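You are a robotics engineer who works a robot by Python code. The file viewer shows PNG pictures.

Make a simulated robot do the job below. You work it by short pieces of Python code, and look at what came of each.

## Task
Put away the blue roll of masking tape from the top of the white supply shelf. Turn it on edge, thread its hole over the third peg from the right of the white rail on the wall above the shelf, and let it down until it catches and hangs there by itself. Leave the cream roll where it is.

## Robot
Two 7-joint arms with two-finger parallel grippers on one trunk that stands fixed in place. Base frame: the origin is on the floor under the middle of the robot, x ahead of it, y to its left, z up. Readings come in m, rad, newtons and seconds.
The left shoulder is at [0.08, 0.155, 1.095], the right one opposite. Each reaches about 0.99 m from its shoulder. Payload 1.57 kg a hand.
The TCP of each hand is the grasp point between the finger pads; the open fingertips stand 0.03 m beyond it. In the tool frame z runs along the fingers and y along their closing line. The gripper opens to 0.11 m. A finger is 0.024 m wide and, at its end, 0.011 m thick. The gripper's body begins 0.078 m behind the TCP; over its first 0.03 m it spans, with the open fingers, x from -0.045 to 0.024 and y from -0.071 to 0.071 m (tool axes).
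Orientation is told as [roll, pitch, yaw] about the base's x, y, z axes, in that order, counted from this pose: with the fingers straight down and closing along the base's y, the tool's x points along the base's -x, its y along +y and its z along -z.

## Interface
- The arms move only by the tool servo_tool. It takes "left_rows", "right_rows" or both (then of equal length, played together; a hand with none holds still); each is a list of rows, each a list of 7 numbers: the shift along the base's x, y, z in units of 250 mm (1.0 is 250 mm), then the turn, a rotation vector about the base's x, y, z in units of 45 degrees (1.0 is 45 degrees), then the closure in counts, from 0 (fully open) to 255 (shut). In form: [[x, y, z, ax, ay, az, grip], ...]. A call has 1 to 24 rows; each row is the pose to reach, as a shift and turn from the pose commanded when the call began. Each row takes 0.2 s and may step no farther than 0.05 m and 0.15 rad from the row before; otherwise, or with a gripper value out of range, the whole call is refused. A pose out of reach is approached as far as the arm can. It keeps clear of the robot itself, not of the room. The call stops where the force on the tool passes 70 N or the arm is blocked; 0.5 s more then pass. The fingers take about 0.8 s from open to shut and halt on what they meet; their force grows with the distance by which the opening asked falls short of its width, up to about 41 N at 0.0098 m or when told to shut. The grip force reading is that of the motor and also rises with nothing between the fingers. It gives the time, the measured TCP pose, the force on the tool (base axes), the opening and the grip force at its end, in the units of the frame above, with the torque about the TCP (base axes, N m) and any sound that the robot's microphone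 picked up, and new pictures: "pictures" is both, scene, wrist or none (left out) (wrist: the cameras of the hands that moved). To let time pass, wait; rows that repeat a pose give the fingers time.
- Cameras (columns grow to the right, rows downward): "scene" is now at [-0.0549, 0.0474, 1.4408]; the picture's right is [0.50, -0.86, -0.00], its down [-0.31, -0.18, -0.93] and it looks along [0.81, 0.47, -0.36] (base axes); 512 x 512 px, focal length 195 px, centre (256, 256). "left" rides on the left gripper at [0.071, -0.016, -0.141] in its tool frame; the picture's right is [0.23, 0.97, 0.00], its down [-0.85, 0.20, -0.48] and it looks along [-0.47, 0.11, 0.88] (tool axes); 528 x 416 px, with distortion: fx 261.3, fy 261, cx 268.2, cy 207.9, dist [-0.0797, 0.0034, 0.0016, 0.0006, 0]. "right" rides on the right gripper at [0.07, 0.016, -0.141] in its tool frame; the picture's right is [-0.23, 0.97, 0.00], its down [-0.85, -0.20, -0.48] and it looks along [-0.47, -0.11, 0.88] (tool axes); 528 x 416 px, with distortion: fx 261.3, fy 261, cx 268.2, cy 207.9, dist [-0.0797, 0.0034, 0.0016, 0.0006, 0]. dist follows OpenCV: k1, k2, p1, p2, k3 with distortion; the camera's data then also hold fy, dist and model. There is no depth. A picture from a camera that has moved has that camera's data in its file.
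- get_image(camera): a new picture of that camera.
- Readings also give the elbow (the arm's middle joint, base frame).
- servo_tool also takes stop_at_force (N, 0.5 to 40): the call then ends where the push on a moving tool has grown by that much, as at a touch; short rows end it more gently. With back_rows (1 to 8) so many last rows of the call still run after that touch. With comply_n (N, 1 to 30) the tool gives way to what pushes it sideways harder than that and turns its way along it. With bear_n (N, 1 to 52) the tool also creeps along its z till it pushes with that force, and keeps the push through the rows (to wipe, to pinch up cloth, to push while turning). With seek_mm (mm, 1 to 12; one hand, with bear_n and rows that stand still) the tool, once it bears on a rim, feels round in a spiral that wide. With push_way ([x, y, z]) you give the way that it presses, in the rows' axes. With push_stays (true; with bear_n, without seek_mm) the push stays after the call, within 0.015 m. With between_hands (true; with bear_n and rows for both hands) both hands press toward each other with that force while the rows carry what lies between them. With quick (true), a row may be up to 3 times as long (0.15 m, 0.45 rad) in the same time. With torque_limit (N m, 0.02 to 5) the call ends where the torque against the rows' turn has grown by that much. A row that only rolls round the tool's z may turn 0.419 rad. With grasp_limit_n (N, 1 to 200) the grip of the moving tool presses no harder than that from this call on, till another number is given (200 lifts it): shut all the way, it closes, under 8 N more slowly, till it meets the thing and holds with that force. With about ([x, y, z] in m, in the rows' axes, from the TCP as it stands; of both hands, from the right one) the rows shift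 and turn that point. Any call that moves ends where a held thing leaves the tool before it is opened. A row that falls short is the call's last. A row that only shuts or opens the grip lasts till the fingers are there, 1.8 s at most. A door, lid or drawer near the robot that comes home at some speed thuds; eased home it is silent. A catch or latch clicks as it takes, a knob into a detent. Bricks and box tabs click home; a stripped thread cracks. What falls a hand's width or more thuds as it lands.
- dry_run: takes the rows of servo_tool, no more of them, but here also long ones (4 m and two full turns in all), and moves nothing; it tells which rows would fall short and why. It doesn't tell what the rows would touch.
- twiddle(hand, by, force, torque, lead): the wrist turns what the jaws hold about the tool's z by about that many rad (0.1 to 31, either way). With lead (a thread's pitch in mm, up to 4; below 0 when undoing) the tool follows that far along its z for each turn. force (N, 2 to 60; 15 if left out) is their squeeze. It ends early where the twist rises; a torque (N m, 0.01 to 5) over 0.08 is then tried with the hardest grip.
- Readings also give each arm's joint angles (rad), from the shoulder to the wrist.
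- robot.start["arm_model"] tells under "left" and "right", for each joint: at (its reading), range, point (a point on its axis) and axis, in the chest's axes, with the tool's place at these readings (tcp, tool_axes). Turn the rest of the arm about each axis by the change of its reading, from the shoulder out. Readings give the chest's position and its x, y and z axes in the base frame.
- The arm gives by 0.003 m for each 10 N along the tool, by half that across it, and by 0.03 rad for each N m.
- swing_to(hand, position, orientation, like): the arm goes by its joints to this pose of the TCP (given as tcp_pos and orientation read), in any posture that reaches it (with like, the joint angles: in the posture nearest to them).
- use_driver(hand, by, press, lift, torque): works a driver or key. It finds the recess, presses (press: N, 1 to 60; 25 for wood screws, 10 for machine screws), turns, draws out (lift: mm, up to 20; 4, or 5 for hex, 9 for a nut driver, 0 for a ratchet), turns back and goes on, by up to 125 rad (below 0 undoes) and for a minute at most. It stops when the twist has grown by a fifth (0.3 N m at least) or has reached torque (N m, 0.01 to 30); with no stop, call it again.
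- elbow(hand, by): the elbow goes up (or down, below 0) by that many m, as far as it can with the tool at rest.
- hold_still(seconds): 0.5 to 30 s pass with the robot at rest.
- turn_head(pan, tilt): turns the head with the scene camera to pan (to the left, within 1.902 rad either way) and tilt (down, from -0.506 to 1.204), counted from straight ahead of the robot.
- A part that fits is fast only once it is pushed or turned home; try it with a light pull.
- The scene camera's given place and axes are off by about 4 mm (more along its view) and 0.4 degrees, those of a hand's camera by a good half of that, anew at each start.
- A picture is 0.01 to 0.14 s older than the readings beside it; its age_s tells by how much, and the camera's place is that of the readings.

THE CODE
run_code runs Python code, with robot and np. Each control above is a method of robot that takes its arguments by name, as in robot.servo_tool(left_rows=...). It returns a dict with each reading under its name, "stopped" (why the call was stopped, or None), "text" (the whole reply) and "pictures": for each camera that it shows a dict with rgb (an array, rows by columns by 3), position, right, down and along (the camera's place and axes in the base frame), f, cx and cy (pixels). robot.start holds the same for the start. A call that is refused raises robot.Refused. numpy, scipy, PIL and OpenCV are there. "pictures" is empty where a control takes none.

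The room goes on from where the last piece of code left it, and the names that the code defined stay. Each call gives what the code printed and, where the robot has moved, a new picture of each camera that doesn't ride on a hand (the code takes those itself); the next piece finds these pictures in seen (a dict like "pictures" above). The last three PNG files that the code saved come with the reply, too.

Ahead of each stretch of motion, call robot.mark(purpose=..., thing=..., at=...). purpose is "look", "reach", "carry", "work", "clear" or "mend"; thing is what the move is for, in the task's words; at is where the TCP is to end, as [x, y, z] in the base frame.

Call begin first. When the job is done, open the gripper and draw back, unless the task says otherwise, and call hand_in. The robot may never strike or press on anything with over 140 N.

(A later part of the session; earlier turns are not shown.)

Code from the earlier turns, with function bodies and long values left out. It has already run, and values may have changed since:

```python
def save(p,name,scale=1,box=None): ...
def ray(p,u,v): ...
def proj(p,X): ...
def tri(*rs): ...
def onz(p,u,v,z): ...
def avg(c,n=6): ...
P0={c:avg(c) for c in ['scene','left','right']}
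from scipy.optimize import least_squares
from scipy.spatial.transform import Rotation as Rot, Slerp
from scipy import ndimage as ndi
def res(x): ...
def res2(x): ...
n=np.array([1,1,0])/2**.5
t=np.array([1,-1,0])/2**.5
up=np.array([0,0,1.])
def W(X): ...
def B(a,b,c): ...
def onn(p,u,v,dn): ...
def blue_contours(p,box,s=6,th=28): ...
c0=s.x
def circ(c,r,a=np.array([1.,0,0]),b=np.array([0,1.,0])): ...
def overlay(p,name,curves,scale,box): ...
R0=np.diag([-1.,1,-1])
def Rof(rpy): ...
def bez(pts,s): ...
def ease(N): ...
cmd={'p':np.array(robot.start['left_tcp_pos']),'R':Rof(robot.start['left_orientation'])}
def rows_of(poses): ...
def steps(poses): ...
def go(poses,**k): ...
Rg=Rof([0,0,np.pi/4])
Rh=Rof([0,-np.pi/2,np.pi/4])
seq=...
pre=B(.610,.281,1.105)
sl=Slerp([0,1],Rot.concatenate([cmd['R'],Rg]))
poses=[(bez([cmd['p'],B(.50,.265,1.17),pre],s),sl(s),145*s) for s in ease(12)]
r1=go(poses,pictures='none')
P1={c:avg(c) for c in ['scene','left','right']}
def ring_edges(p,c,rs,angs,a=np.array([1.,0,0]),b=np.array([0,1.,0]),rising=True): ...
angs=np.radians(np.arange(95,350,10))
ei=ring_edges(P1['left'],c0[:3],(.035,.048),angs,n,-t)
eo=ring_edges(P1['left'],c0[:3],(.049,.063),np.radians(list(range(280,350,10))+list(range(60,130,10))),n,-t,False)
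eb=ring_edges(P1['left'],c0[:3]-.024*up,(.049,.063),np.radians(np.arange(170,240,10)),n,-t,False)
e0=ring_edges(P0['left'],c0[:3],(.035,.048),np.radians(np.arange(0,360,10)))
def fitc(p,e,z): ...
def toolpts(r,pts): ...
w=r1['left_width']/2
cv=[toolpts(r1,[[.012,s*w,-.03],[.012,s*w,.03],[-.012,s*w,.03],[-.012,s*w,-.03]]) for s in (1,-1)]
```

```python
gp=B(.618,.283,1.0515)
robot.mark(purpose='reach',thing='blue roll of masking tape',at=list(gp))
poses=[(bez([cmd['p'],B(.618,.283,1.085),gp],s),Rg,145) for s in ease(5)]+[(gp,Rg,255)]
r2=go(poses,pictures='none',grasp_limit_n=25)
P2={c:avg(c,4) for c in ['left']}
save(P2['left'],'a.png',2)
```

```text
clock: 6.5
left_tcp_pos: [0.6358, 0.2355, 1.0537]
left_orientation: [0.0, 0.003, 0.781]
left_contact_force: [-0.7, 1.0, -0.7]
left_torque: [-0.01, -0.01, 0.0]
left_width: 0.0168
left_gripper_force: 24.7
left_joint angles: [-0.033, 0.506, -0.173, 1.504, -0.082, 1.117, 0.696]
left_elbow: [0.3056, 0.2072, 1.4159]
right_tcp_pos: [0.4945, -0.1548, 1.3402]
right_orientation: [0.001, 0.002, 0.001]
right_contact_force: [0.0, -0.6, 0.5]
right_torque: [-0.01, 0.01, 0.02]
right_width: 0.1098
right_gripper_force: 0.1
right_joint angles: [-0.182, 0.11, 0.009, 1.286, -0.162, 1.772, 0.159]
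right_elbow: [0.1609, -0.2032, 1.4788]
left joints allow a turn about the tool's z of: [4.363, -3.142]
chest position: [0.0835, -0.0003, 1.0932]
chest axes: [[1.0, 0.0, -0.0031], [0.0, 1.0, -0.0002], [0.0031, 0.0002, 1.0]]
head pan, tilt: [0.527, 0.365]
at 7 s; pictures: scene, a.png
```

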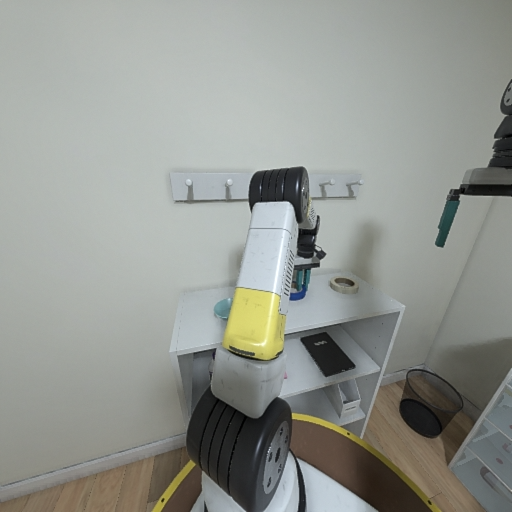

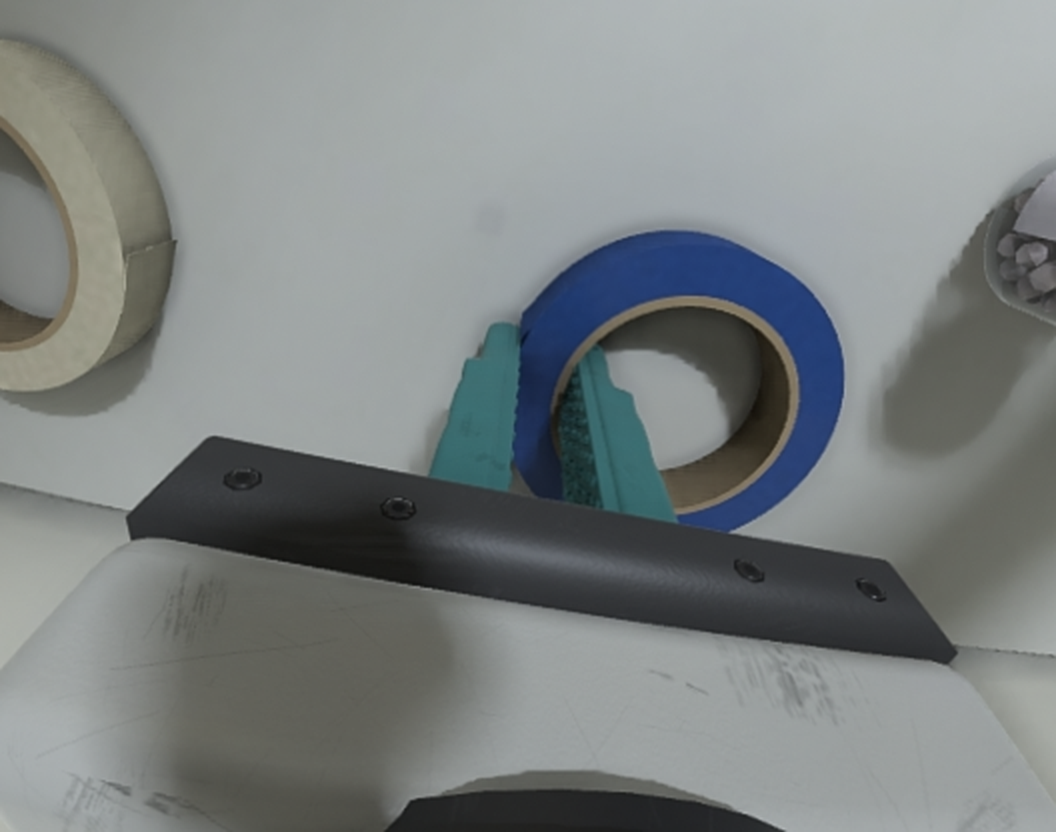

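```python
front=B(.575,.304,1.43)
def carry(N=20):
    out=[];u=np.arange(1,N+1)/N
    for s in ease(N):
        k=np.clip((s-.04)/.96,0,1)
        out.append((bez([gp,B(.612,.283,1.16),B(.555,.295,1.39),front],s),Rof([0,-np.pi/2*k,np.pi/4]),255))
    return out
poses=carry();print(steps(poses))
for p,R,g in poses:
    z=(R.as_matrix()@R0)[:,2];wr=p-.243*z
    print(W(p),W(wr),'peg',round(np.linalg.norm(wr-B(.64,.26,1.438)),3),'righthand',round(np.linalg.norm((wr-[.47,-.08,0])[:2]),3))
print(robot.dry_run(left_rows=rows_of(poses))['text'])
```

```text
(np.float64(0.03508114709336777), 0.12230940148741515)
[0.6179 0.283  1.0539] [0.6179 0.283  1.2969] peg 0.145 righthand 0.358
[0.6174 0.283  1.0609] [0.6174 0.283  1.3039] peg 0.138 righthand 0.358
[0.6164 0.2831 1.0725] [0.6081 0.2831 1.3154] peg 0.129 righthand 0.349
[0.6146 0.2834 1.0889] [0.5892 0.2834 1.3306] peg 0.121 righthand 0.331
[0.6119 0.2838 1.1101] [0.566  0.2838 1.3487] peg 0.118 righthand 0.309
[0.6083 0.2845 1.1357] [0.5392 0.2845 1.3687] peg 0.125 righthand 0.283
[0.6036 0.2855 1.1652] [0.51   0.2855 1.3894] peg 0.141 righthand 0.256
[0.5983 0.2868 1.1977] [0.4796 0.2868 1.4097] peg 0.165 righthand 0.228
[0.5925 0.2884 1.2319] [0.4493 0.2884 1.4282] peg 0.193 righthand 0.201
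[0.5867 0.2901 1.2664] [0.4206 0.2901 1.4438] peg 0.221 righthand 0.175
[0.5814 0.292  1.2998] [0.3949 0.292  1.4556] peg 0.248 righthand 0.154
[0.5769 0.294  1.3307] [0.3731 0.294  1.4631] peg 0.27 righthand 0.136
[0.5736 0.296  1.3579] [0.3559 0.296  1.466 ] peg 0.288 righthand 0.123
[0.5715 0.2979 1.3806] [0.3435 0.2979 1.4647] peg 0.3 righthand 0.113
[0.5708 0.2996 1.3985] [0.3357 0.2996 1.46  ] peg 0.308 righthand 0.108
[0.5711 0.3011 1.4117] [0.3316 0.3011 1.4529] peg 0.311 righthand 0.104
[0.5722 0.3023 1.4207] [0.3304 0.3023 1.4448] peg 0.313 righthand 0.102
[0.5735 0.3032 1.4262] [0.3308 0.3032 1.4373] peg 0.312 righthand 0.102
[0.5746 0.3038 1.4291] [0.3316 0.3038 1.432 ] peg 0.312 righthand 0.102
[0.575 0.304 1.43 ] [0.332 0.304 1.43 ] peg 0.311 righthand 0.102
every row is in reach
at 7 s; pictures: scene
```

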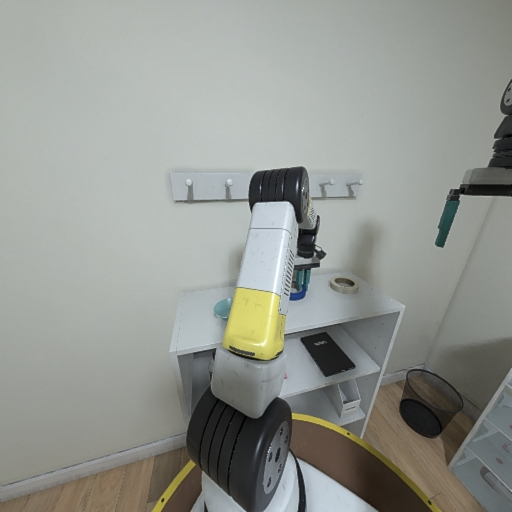

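```python
front=B(.567,.314,1.417)
robot.mark(purpose='carry',thing='blue roll of masking tape',at=list(front))
poses=carry(20)
r3=go(poses,pictures='none')
P3={c:avg(c) for c in ['scene','left']}
save(P3['left'],'a.png',2);save(P3['scene'],'c.png',5,(160,120,400,310))
```

```text
clock: 10.9
left_tcp_pos: [0.6211, 0.1774, 1.4179]
left_orientation: [3.105, -1.566, -2.322]
left_contact_force: [0.2, -0.6, -0.3]
left_torque: [-0.03, -0.01, 0.03]
left_width: 0.0167
left_gripper_force: 23.8
left_joint angles: [-0.684, 0.101, -0.202, 1.843, -1.78, 1.321, 1.88]
left_elbow: [0.1462, 0.1738, 1.4813]
right_tcp_pos: [0.4945, -0.1553, 1.3401]
right_orientation: [0.001, 0.002, 0.001]
right_contact_force: [0.5, -0.6, 0.2]
right_torque: [0.02, 0.0, 0.03]
right_width: 0.1098
right_gripper_force: 0.0
right_joint angles: [-0.182, 0.112, 0.007, 1.285, -0.162, 1.772, 0.159]
right_elbow: [0.1632, -0.1995, 1.4789]
left joints allow a turn about the tool's z of: [4.887, -1.047]
chest position: [0.083, -0.0007, 1.0933]
chest axes: [[1.0, 0.0, -0.0026], [0.0, 1.0, 0.0002], [0.0026, -0.0002, 1.0]]
head pan, tilt: [0.527, 0.365]
at 11 s; pictures: scene, a.png, c.png
```

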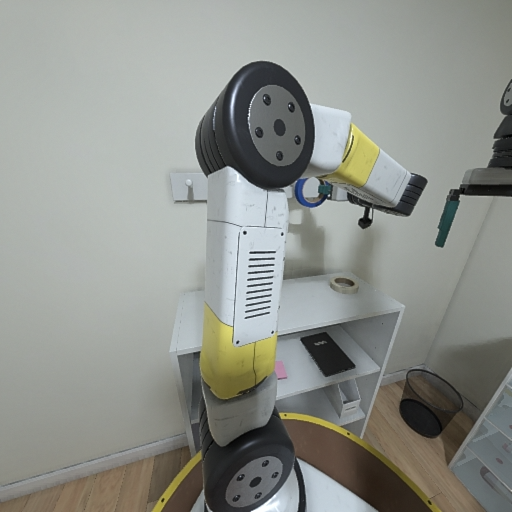

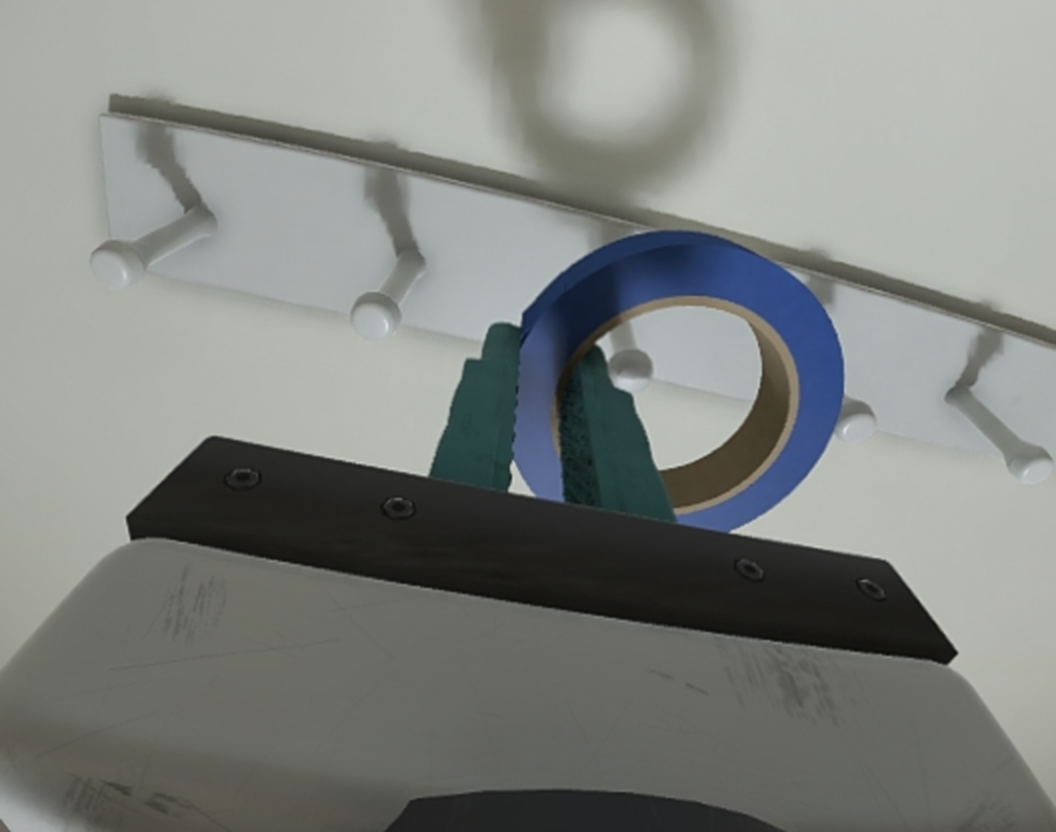

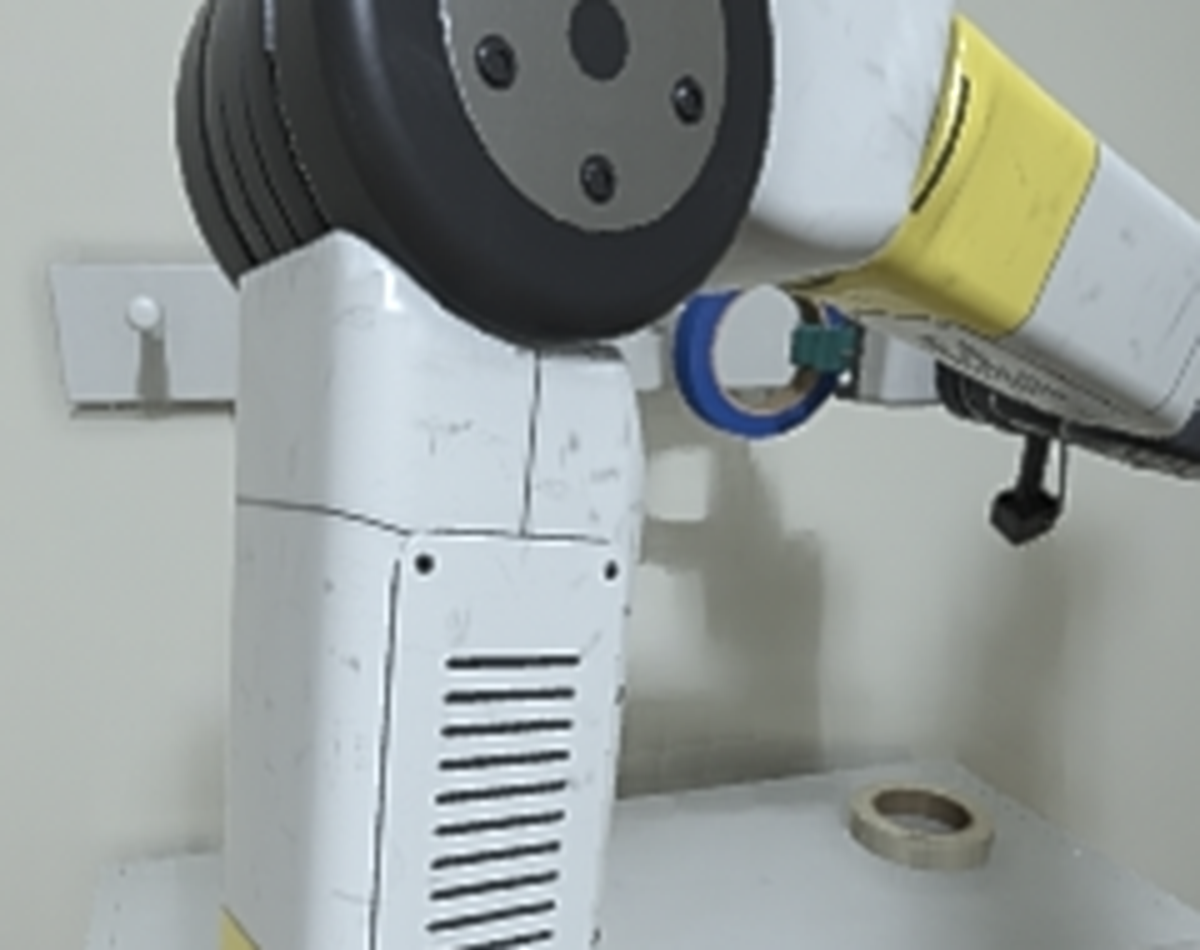

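```python
L=lambda u,v:ray(P3['left'],u/2-.5,v/2-.5)
S1=lambda u,v:ray(P1['scene'],160+u/5-.5,140+v/5-.5)
S0=lambda u,v:ray(P0['scene'],275+u/10-.5,160+v/10-.5)
for nm,a,b in [('knob1',L(118,264),S1(1005,211)),('knob2',L(376,315),S1(861,210)),('knob3',L(630,370),S0(262,219)),('knob5',L(1029,463),S1(348,211)),
   ('base1',L(203,219),S1(938,222)),('base2',L(411,261),S1(804,223)),('base5',L(958,396),S1(340,222)),('corner',L(100,114),S1(988,283))]:
    X,e=tri(a,b);print(nm,W(X),np.round(e,4))
save(P3['left'],'a.png',5,(30,30,250,190));save(P3['left'],'b.png',6,(240,100,450,280))
# ring in the tool frame
def totool(r,X): return (X-np.array(r['left_tcp_pos']))@(Rof(r['left_orientation']).as_matrix()@R0)
print(W(np.array(r3['left_tcp_pos'])),W(cmd['p']),Rof(r3['left_orientation']).as_matrix()@R0)
e2=ring_edges(P2['left'],B(.618,.236,1.042),(.035,.048),np.radians(np.arange(70,300,10)),n,-t)
for z in [1.04,1.042,1.044]:
    a=fitc(P2['left'],e2,z);print(a,totool(r2,B(*a[0])))
```

```text
knob1 [0.6541 0.5088 1.4369] [0.0003 0.0003]
knob2 [0.6581 0.3873 1.4379] [0.0001 0.0001]
knob3 [0.6572 0.2631 1.4382] [0.0006 0.0006]
knob5 [0.6569 0.0146 1.4377] [0.0003 0.0003]
base1 [0.7284 0.51   1.4282] [0.0002 0.0002]
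base2 [0.7316 0.3878 1.4282] [0.0003 0.0003]
base5 [0.7253 0.0174 1.4295] [0.0011 0.0011]
corner [0.719  0.5618 1.3797] [0.0004 0.0004]
[0.5646 0.3137 1.4179] [0.567 0.314 1.417] [[ 0.0033 -0.7054  0.7088]
 [ 0.0035  0.7088  0.7054]
 [-1.      0.0002  0.0048]]
(array([0.617 , 0.2343, 1.04  ]), np.float64(0.04195759552229043), np.float64(5.4776620063673596e-05)) [-0.0007  0.0487  0.0137]
(array([0.6161, 0.2352, 1.042 ]), np.float64(0.04141056038002041), np.float64(5.406245291811787e-05)) [0.0002 0.0479 0.0117]
(array([0.6151, 0.236 , 1.044 ]), np.float64(0.04086352523768863), np.float64(5.3348285772567385e-05)) [0.0012 0.047  0.0097]
at 11 s; pictures: a.png, b.png
```

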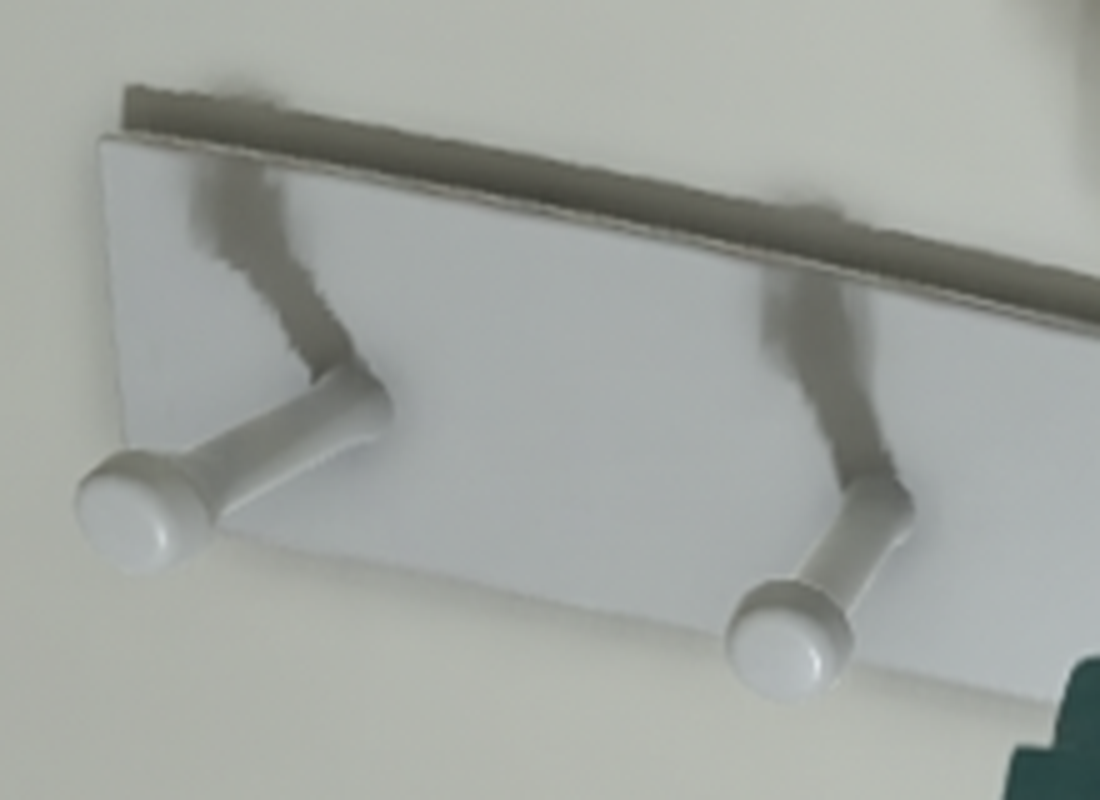

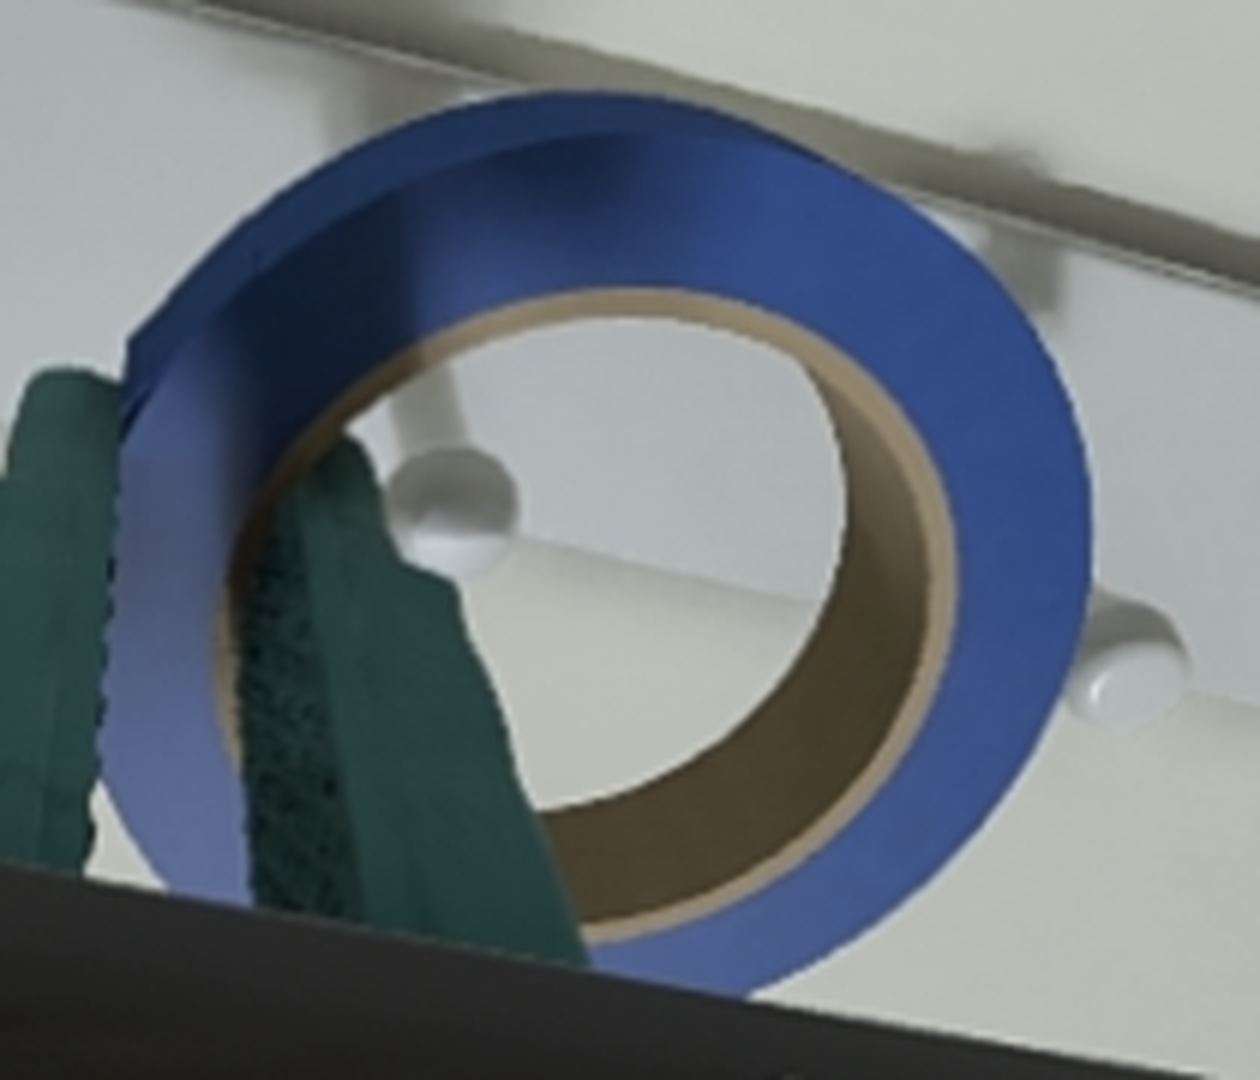

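```python
on=B(.680,.311,1.422)
robot.mark(purpose='carry',thing='blue roll of masking tape over the third peg from the right',at=list(on))
poses=[(bez([cmd['p'],B(.60,.310,1.432),B(.665,.310,1.430),on],s),Rh,255) for s in ease(10)]
r4=go(poses,pictures='none')
P4={c:avg(c) for c in ['scene','left']}
save(P4['left'],'a.png',2);save(P4['scene'],'c.png',6,(220,130,390,250))
print(W(np.array(r4['left_tcp_pos'])))
```

```text
clock: 13.2
left_tcp_pos: [0.7012, 0.2588, 1.4236]
left_orientation: [-2.965, -1.568, -2.532]
left_contact_force: [0.0, 0.5, -1.3]
left_torque: [-0.07, -0.04, -0.01]
left_width: 0.0167
left_gripper_force: 24.1
left_joint angles: [-0.513, 0.208, -0.3, 1.658, -1.822, 1.051, 1.868]
left_elbow: [0.1884, 0.1688, 1.4753]
right_tcp_pos: [0.4945, -0.1552, 1.3401]
right_orientation: [0.001, 0.002, 0.001]
right_contact_force: [0.8, 0.0, 0.5]
right_torque: [0.02, -0.02, 0.0]
right_width: 0.1098
right_gripper_force: 0.0
right_joint angles: [-0.182, 0.112, 0.007, 1.286, -0.162, 1.772, 0.159]
right_elbow: [0.1622, -0.2025, 1.4763]
left joints allow a turn about the tool's z of: [4.887, -1.047]
chest position: [0.0832, -0.0006, 1.0932]
chest axes: [[1.0, 0.0, -0.0029], [0.0, 1.0, 0.0001], [0.0029, -0.0001, 1.0]]
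head pan, tilt: [0.527, 0.365]
[0.6788 0.3128 1.4236]
at 13 s; pictures: scene, a.png, c.png
```

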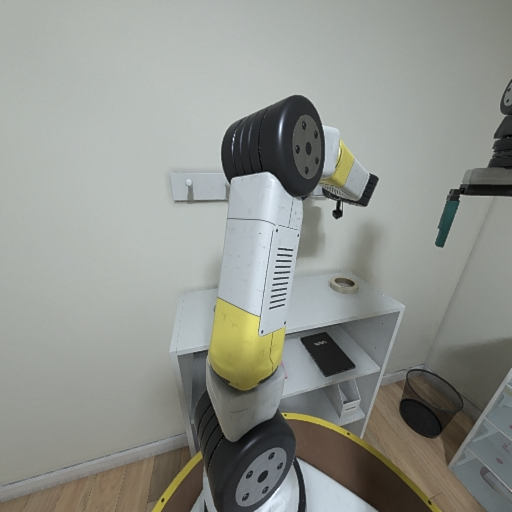

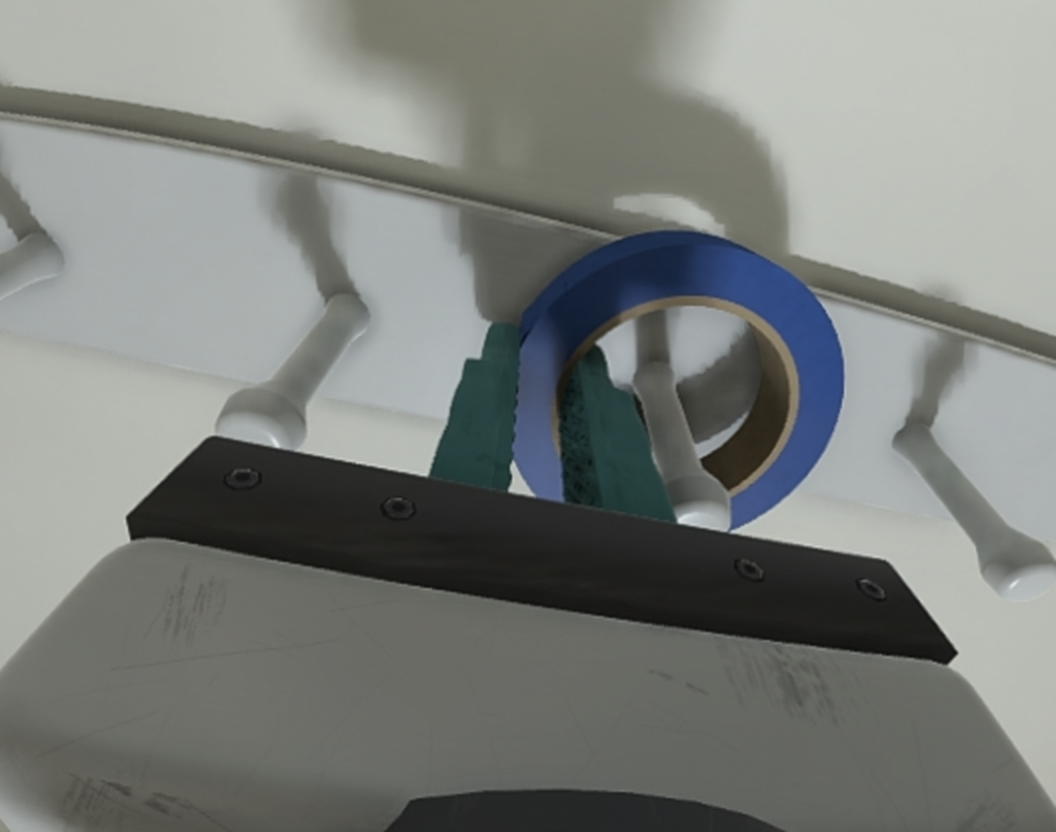

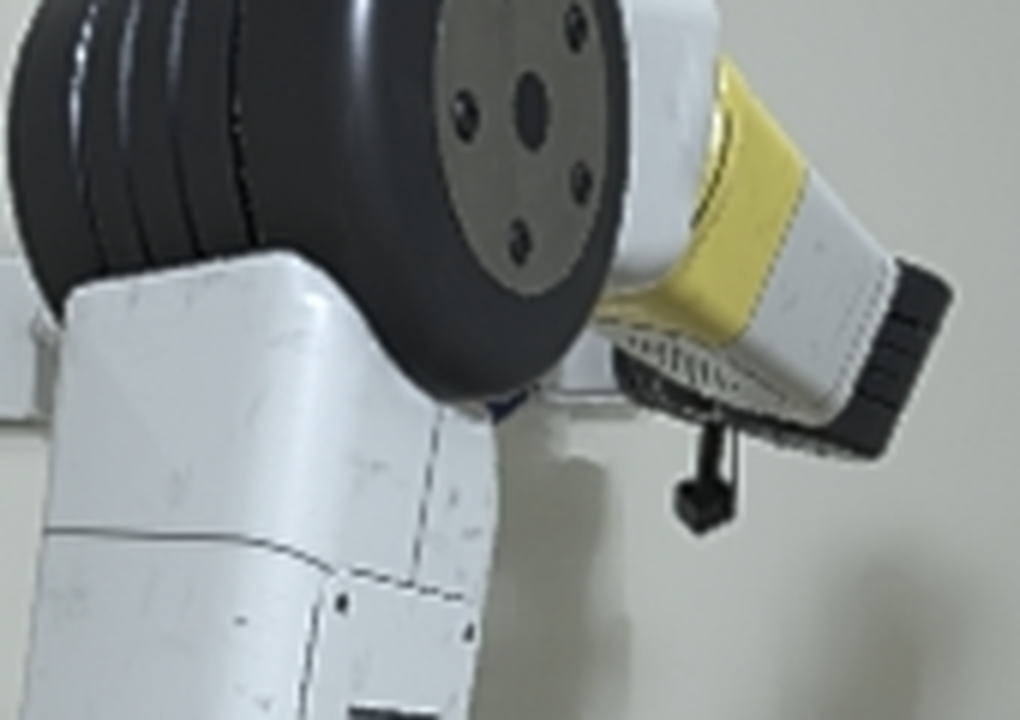

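```python
L4=lambda u,v:ray(P4['left'],u/2-.5,v/2-.5)
for nm,a,b in [('knob2',L(376,315),L4(261,423)),('base1',L(203,219),L4(42,254)),('base2',L(411,261),L4(346,314)),('knob4',L(853,419),L4(1015,566))]:
    X,e=tri(a,b);print(nm,W(X),np.round(e,4))
for (u,v),dn in [((654,380),.727),((697,509),.657)]:
    X=onn(P4['left'],u/2-.5,v/2-.5,dn);print(W(X),totool(r4,X))
```

```text
knob2 [0.6627 0.389  1.4393] [0.0007 0.0007]
base1 [0.7317 0.5122 1.4291] [0.0001 0.0001]
base2 [0.7304 0.3878 1.4281] [0. 0.]
knob4 [0.6624 0.1342 1.4388] [0.0002 0.0002]
[0.727  0.2645 1.4265] [-0.0028  0.0483  0.0482]
[0.657  0.2624 1.4354] [-0.0119  0.0504 -0.0218]
at 13 s; pictures: none, as the robot has not moved
```

```python
robot.mark(purpose='carry',thing='blue roll of masking tape down onto the peg',at=list(B(.682,.309,1.400)))
zs=[1.418,1.413,1.409,1.406]+list(np.arange(1.4045,1.392,-.0012))
poses=[(B(.680+.002*min(1,(i+1)/3),.311-.002*min(1,(i+1)/3),z),Rh,255) for i,z in enumerate(zs)]
r5=go(poses,pictures='none',stop_at_force=2.0)
P5={c:avg(c) for c in ['left']}
save(P5['left'],'a.png',2)
print(W(np.array(r5['left_tcp_pos'])))
```

```text
clock: 15.6
left_tcp_pos: [0.6995, 0.262, 1.4042]
left_orientation: [3.072, -1.57, -2.286]
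left_contact_force: [0.3, 0.0, -0.8]
left_torque: [-0.02, -0.01, 0.02]
left_width: 0.0168
left_gripper_force: 24.2
left_joint angles: [-0.504, 0.213, -0.304, 1.709, -1.855, 1.052, 1.93]
left_elbow: [0.1883, 0.1652, 1.4738]
right_tcp_pos: [0.4946, -0.1551, 1.3401]
right_orientation: [0.001, 0.002, 0.001]
right_contact_force: [0.2, -0.2, -0.4]
right_torque: [0.01, -0.02, -0.04]
right_width: 0.1098
right_gripper_force: 0.1
right_joint angles: [-0.182, 0.112, 0.007, 1.285, -0.162, 1.772, 0.159]
right_elbow: [0.1615, -0.2001, 1.4798]
left joints allow a turn about the tool's z of: [4.887, -1.047]
chest position: [0.0832, -0.0006, 1.0933]
chest axes: [[1.0, 0.0, -0.0028], [0.0, 1.0, 0.0001], [0.0028, -0.0001, 1.0]]
head pan, tilt: [0.527, 0.365]
stopped in row 10 (left hand): the force on the tool changed by as much as was asked; the commanded pose now lies on the row's line, as far along as the tool got
[0.6799 0.3094 1.4042]
at 16 s; pictures: scene, a.png
```

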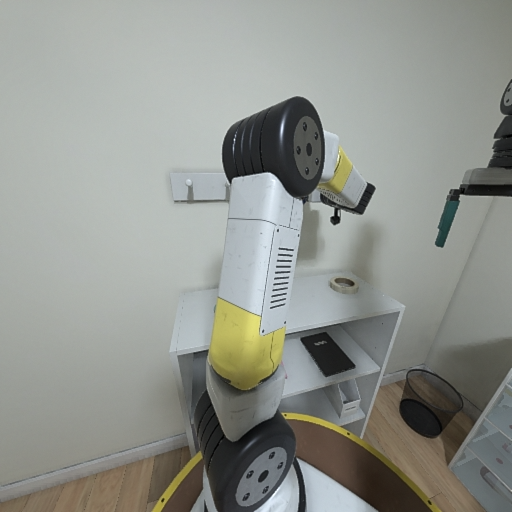

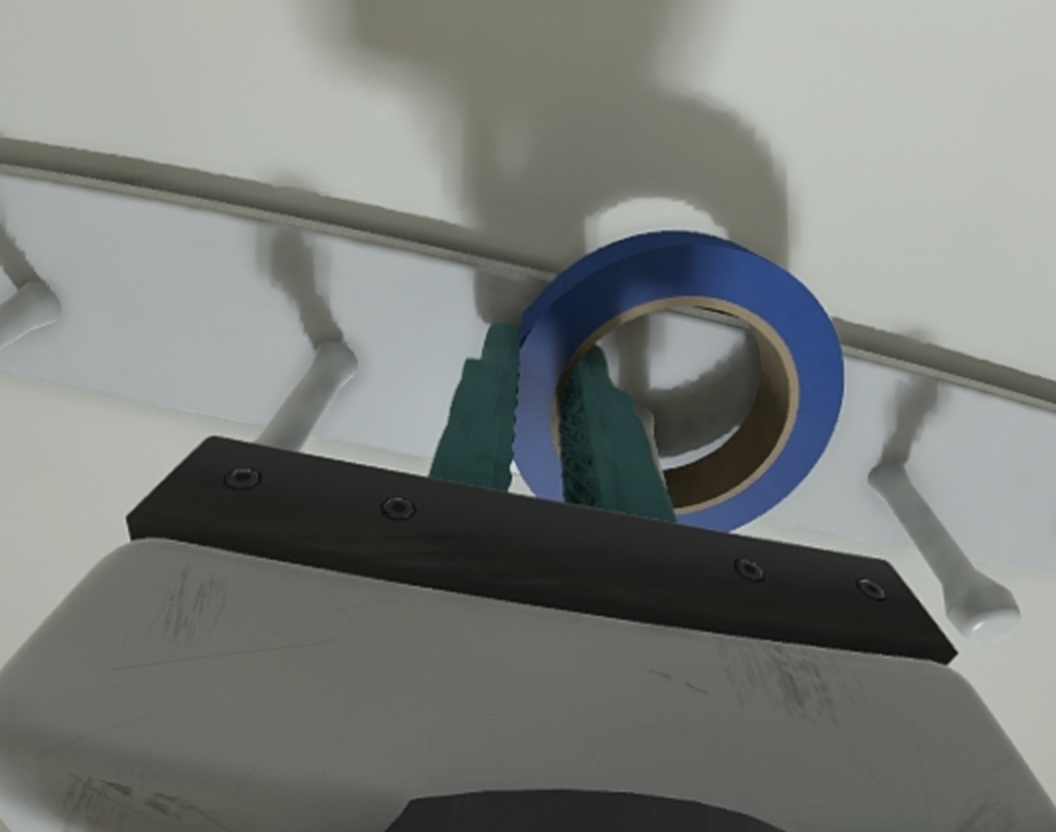

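```python
p0=cmd['p'].copy();Rc=cmd['R'];end=B(.56,.300,1.385)
robot.mark(purpose='clear',thing='blue roll of masking tape',at=list(end))
poses=[(p0,Rc,170)]
for s in ease(10):
    p=bez([p0,p0-.05*n,p0-.10*n,end],s)
    poses.append((p,Rc,170*np.clip((p@n-.565)/(.615-.565),0,1)))
r6=go(poses,pictures='none')
P6={c:avg(c,2) for c in ['scene','left','right']}
save(P6['left'],'a.png',2);save(P6['scene'],'c.png',5,(200,140,410,340))
```

```text
clock: 18.9
left_tcp_pos: [0.6076, 0.1833, 1.3835]
left_orientation: [2.06, -1.565, -1.28]
left_contact_force: [-0.5, 0.1, -0.3]
left_torque: [0.01, -0.02, -0.01]
left_width: 0.1098
left_gripper_force: 0.1
left_joint angles: [-0.663, 0.086, -0.188, 1.962, -1.813, 1.337, 1.979]
left_elbow: [0.1415, 0.1758, 1.4829]
right_tcp_pos: [0.4945, -0.1553, 1.3401]
right_orientation: [0.001, 0.002, 0.001]
right_contact_force: [0.1, -0.7, 0.0]
right_torque: [0.0, -0.02, 0.04]
right_width: 0.1098
right_gripper_force: 0.0
right_joint angles: [-0.182, 0.113, 0.007, 1.285, -0.161, 1.772, 0.159]
right_elbow: [0.1615, -0.2001, 1.4798]
left joints allow a turn about the tool's z of: [4.887, -0.873]
chest position: [0.0829, -0.0007, 1.0933]
chest axes: [[1.0, 0.0, -0.0025], [0.0, 1.0, 0.0002], [0.0025, -0.0002, 1.0]]
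head pan, tilt: [0.527, 0.365]
at 19 s; pictures: scene, a.png, c.png
```

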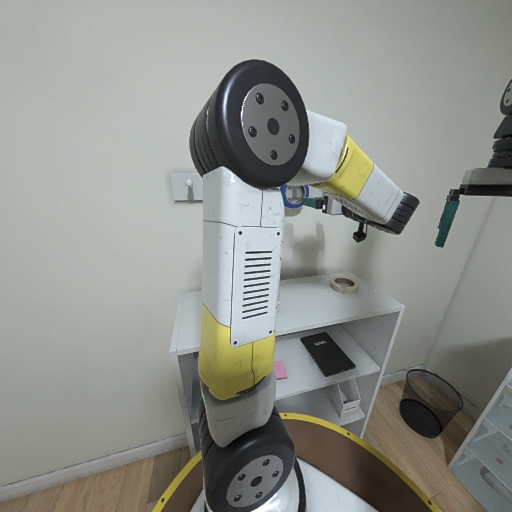

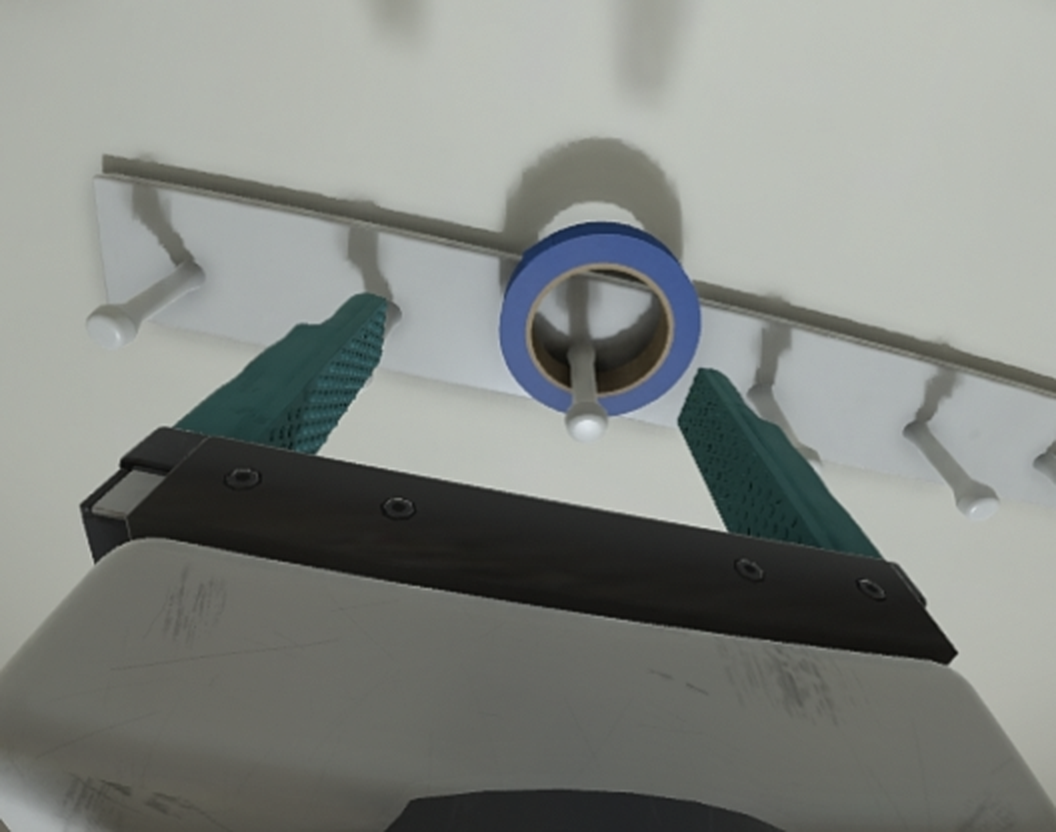

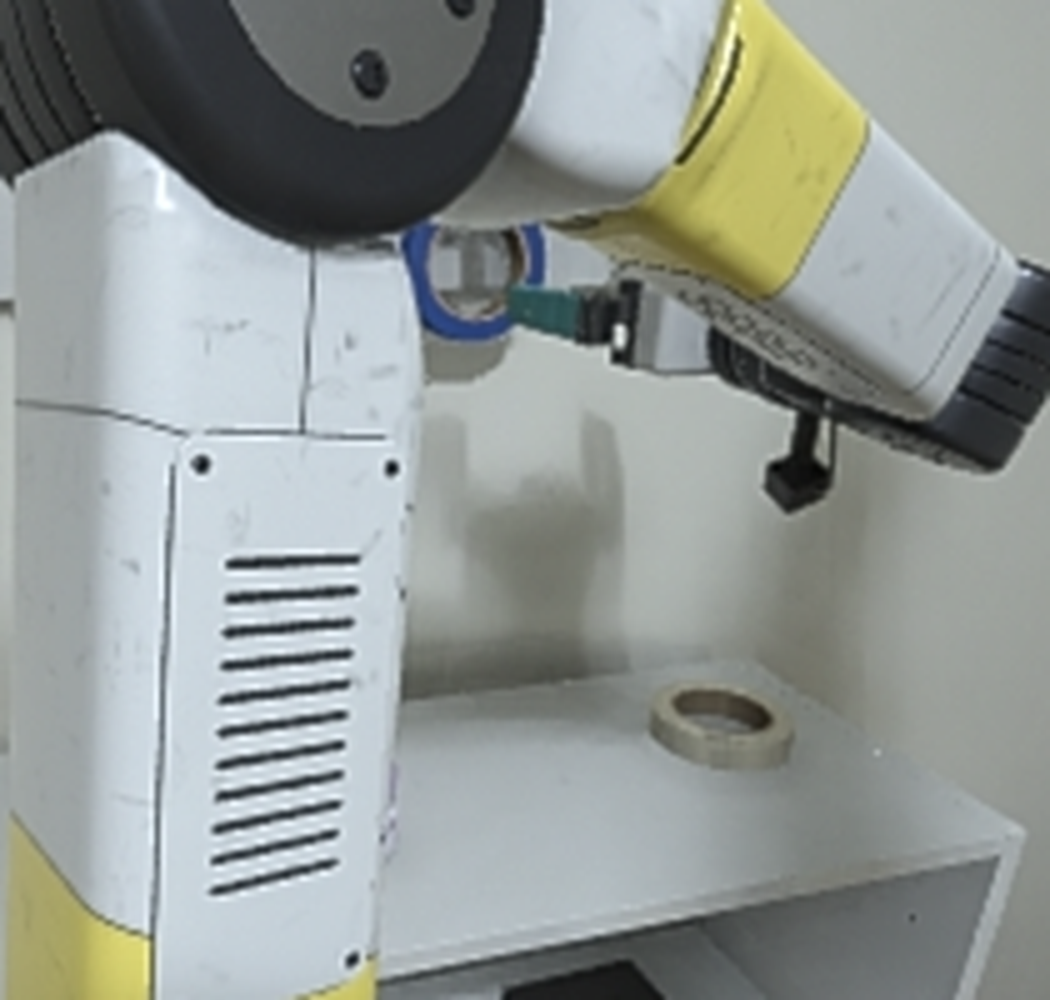

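Request:
hand_in()

```text
Handed in.
```

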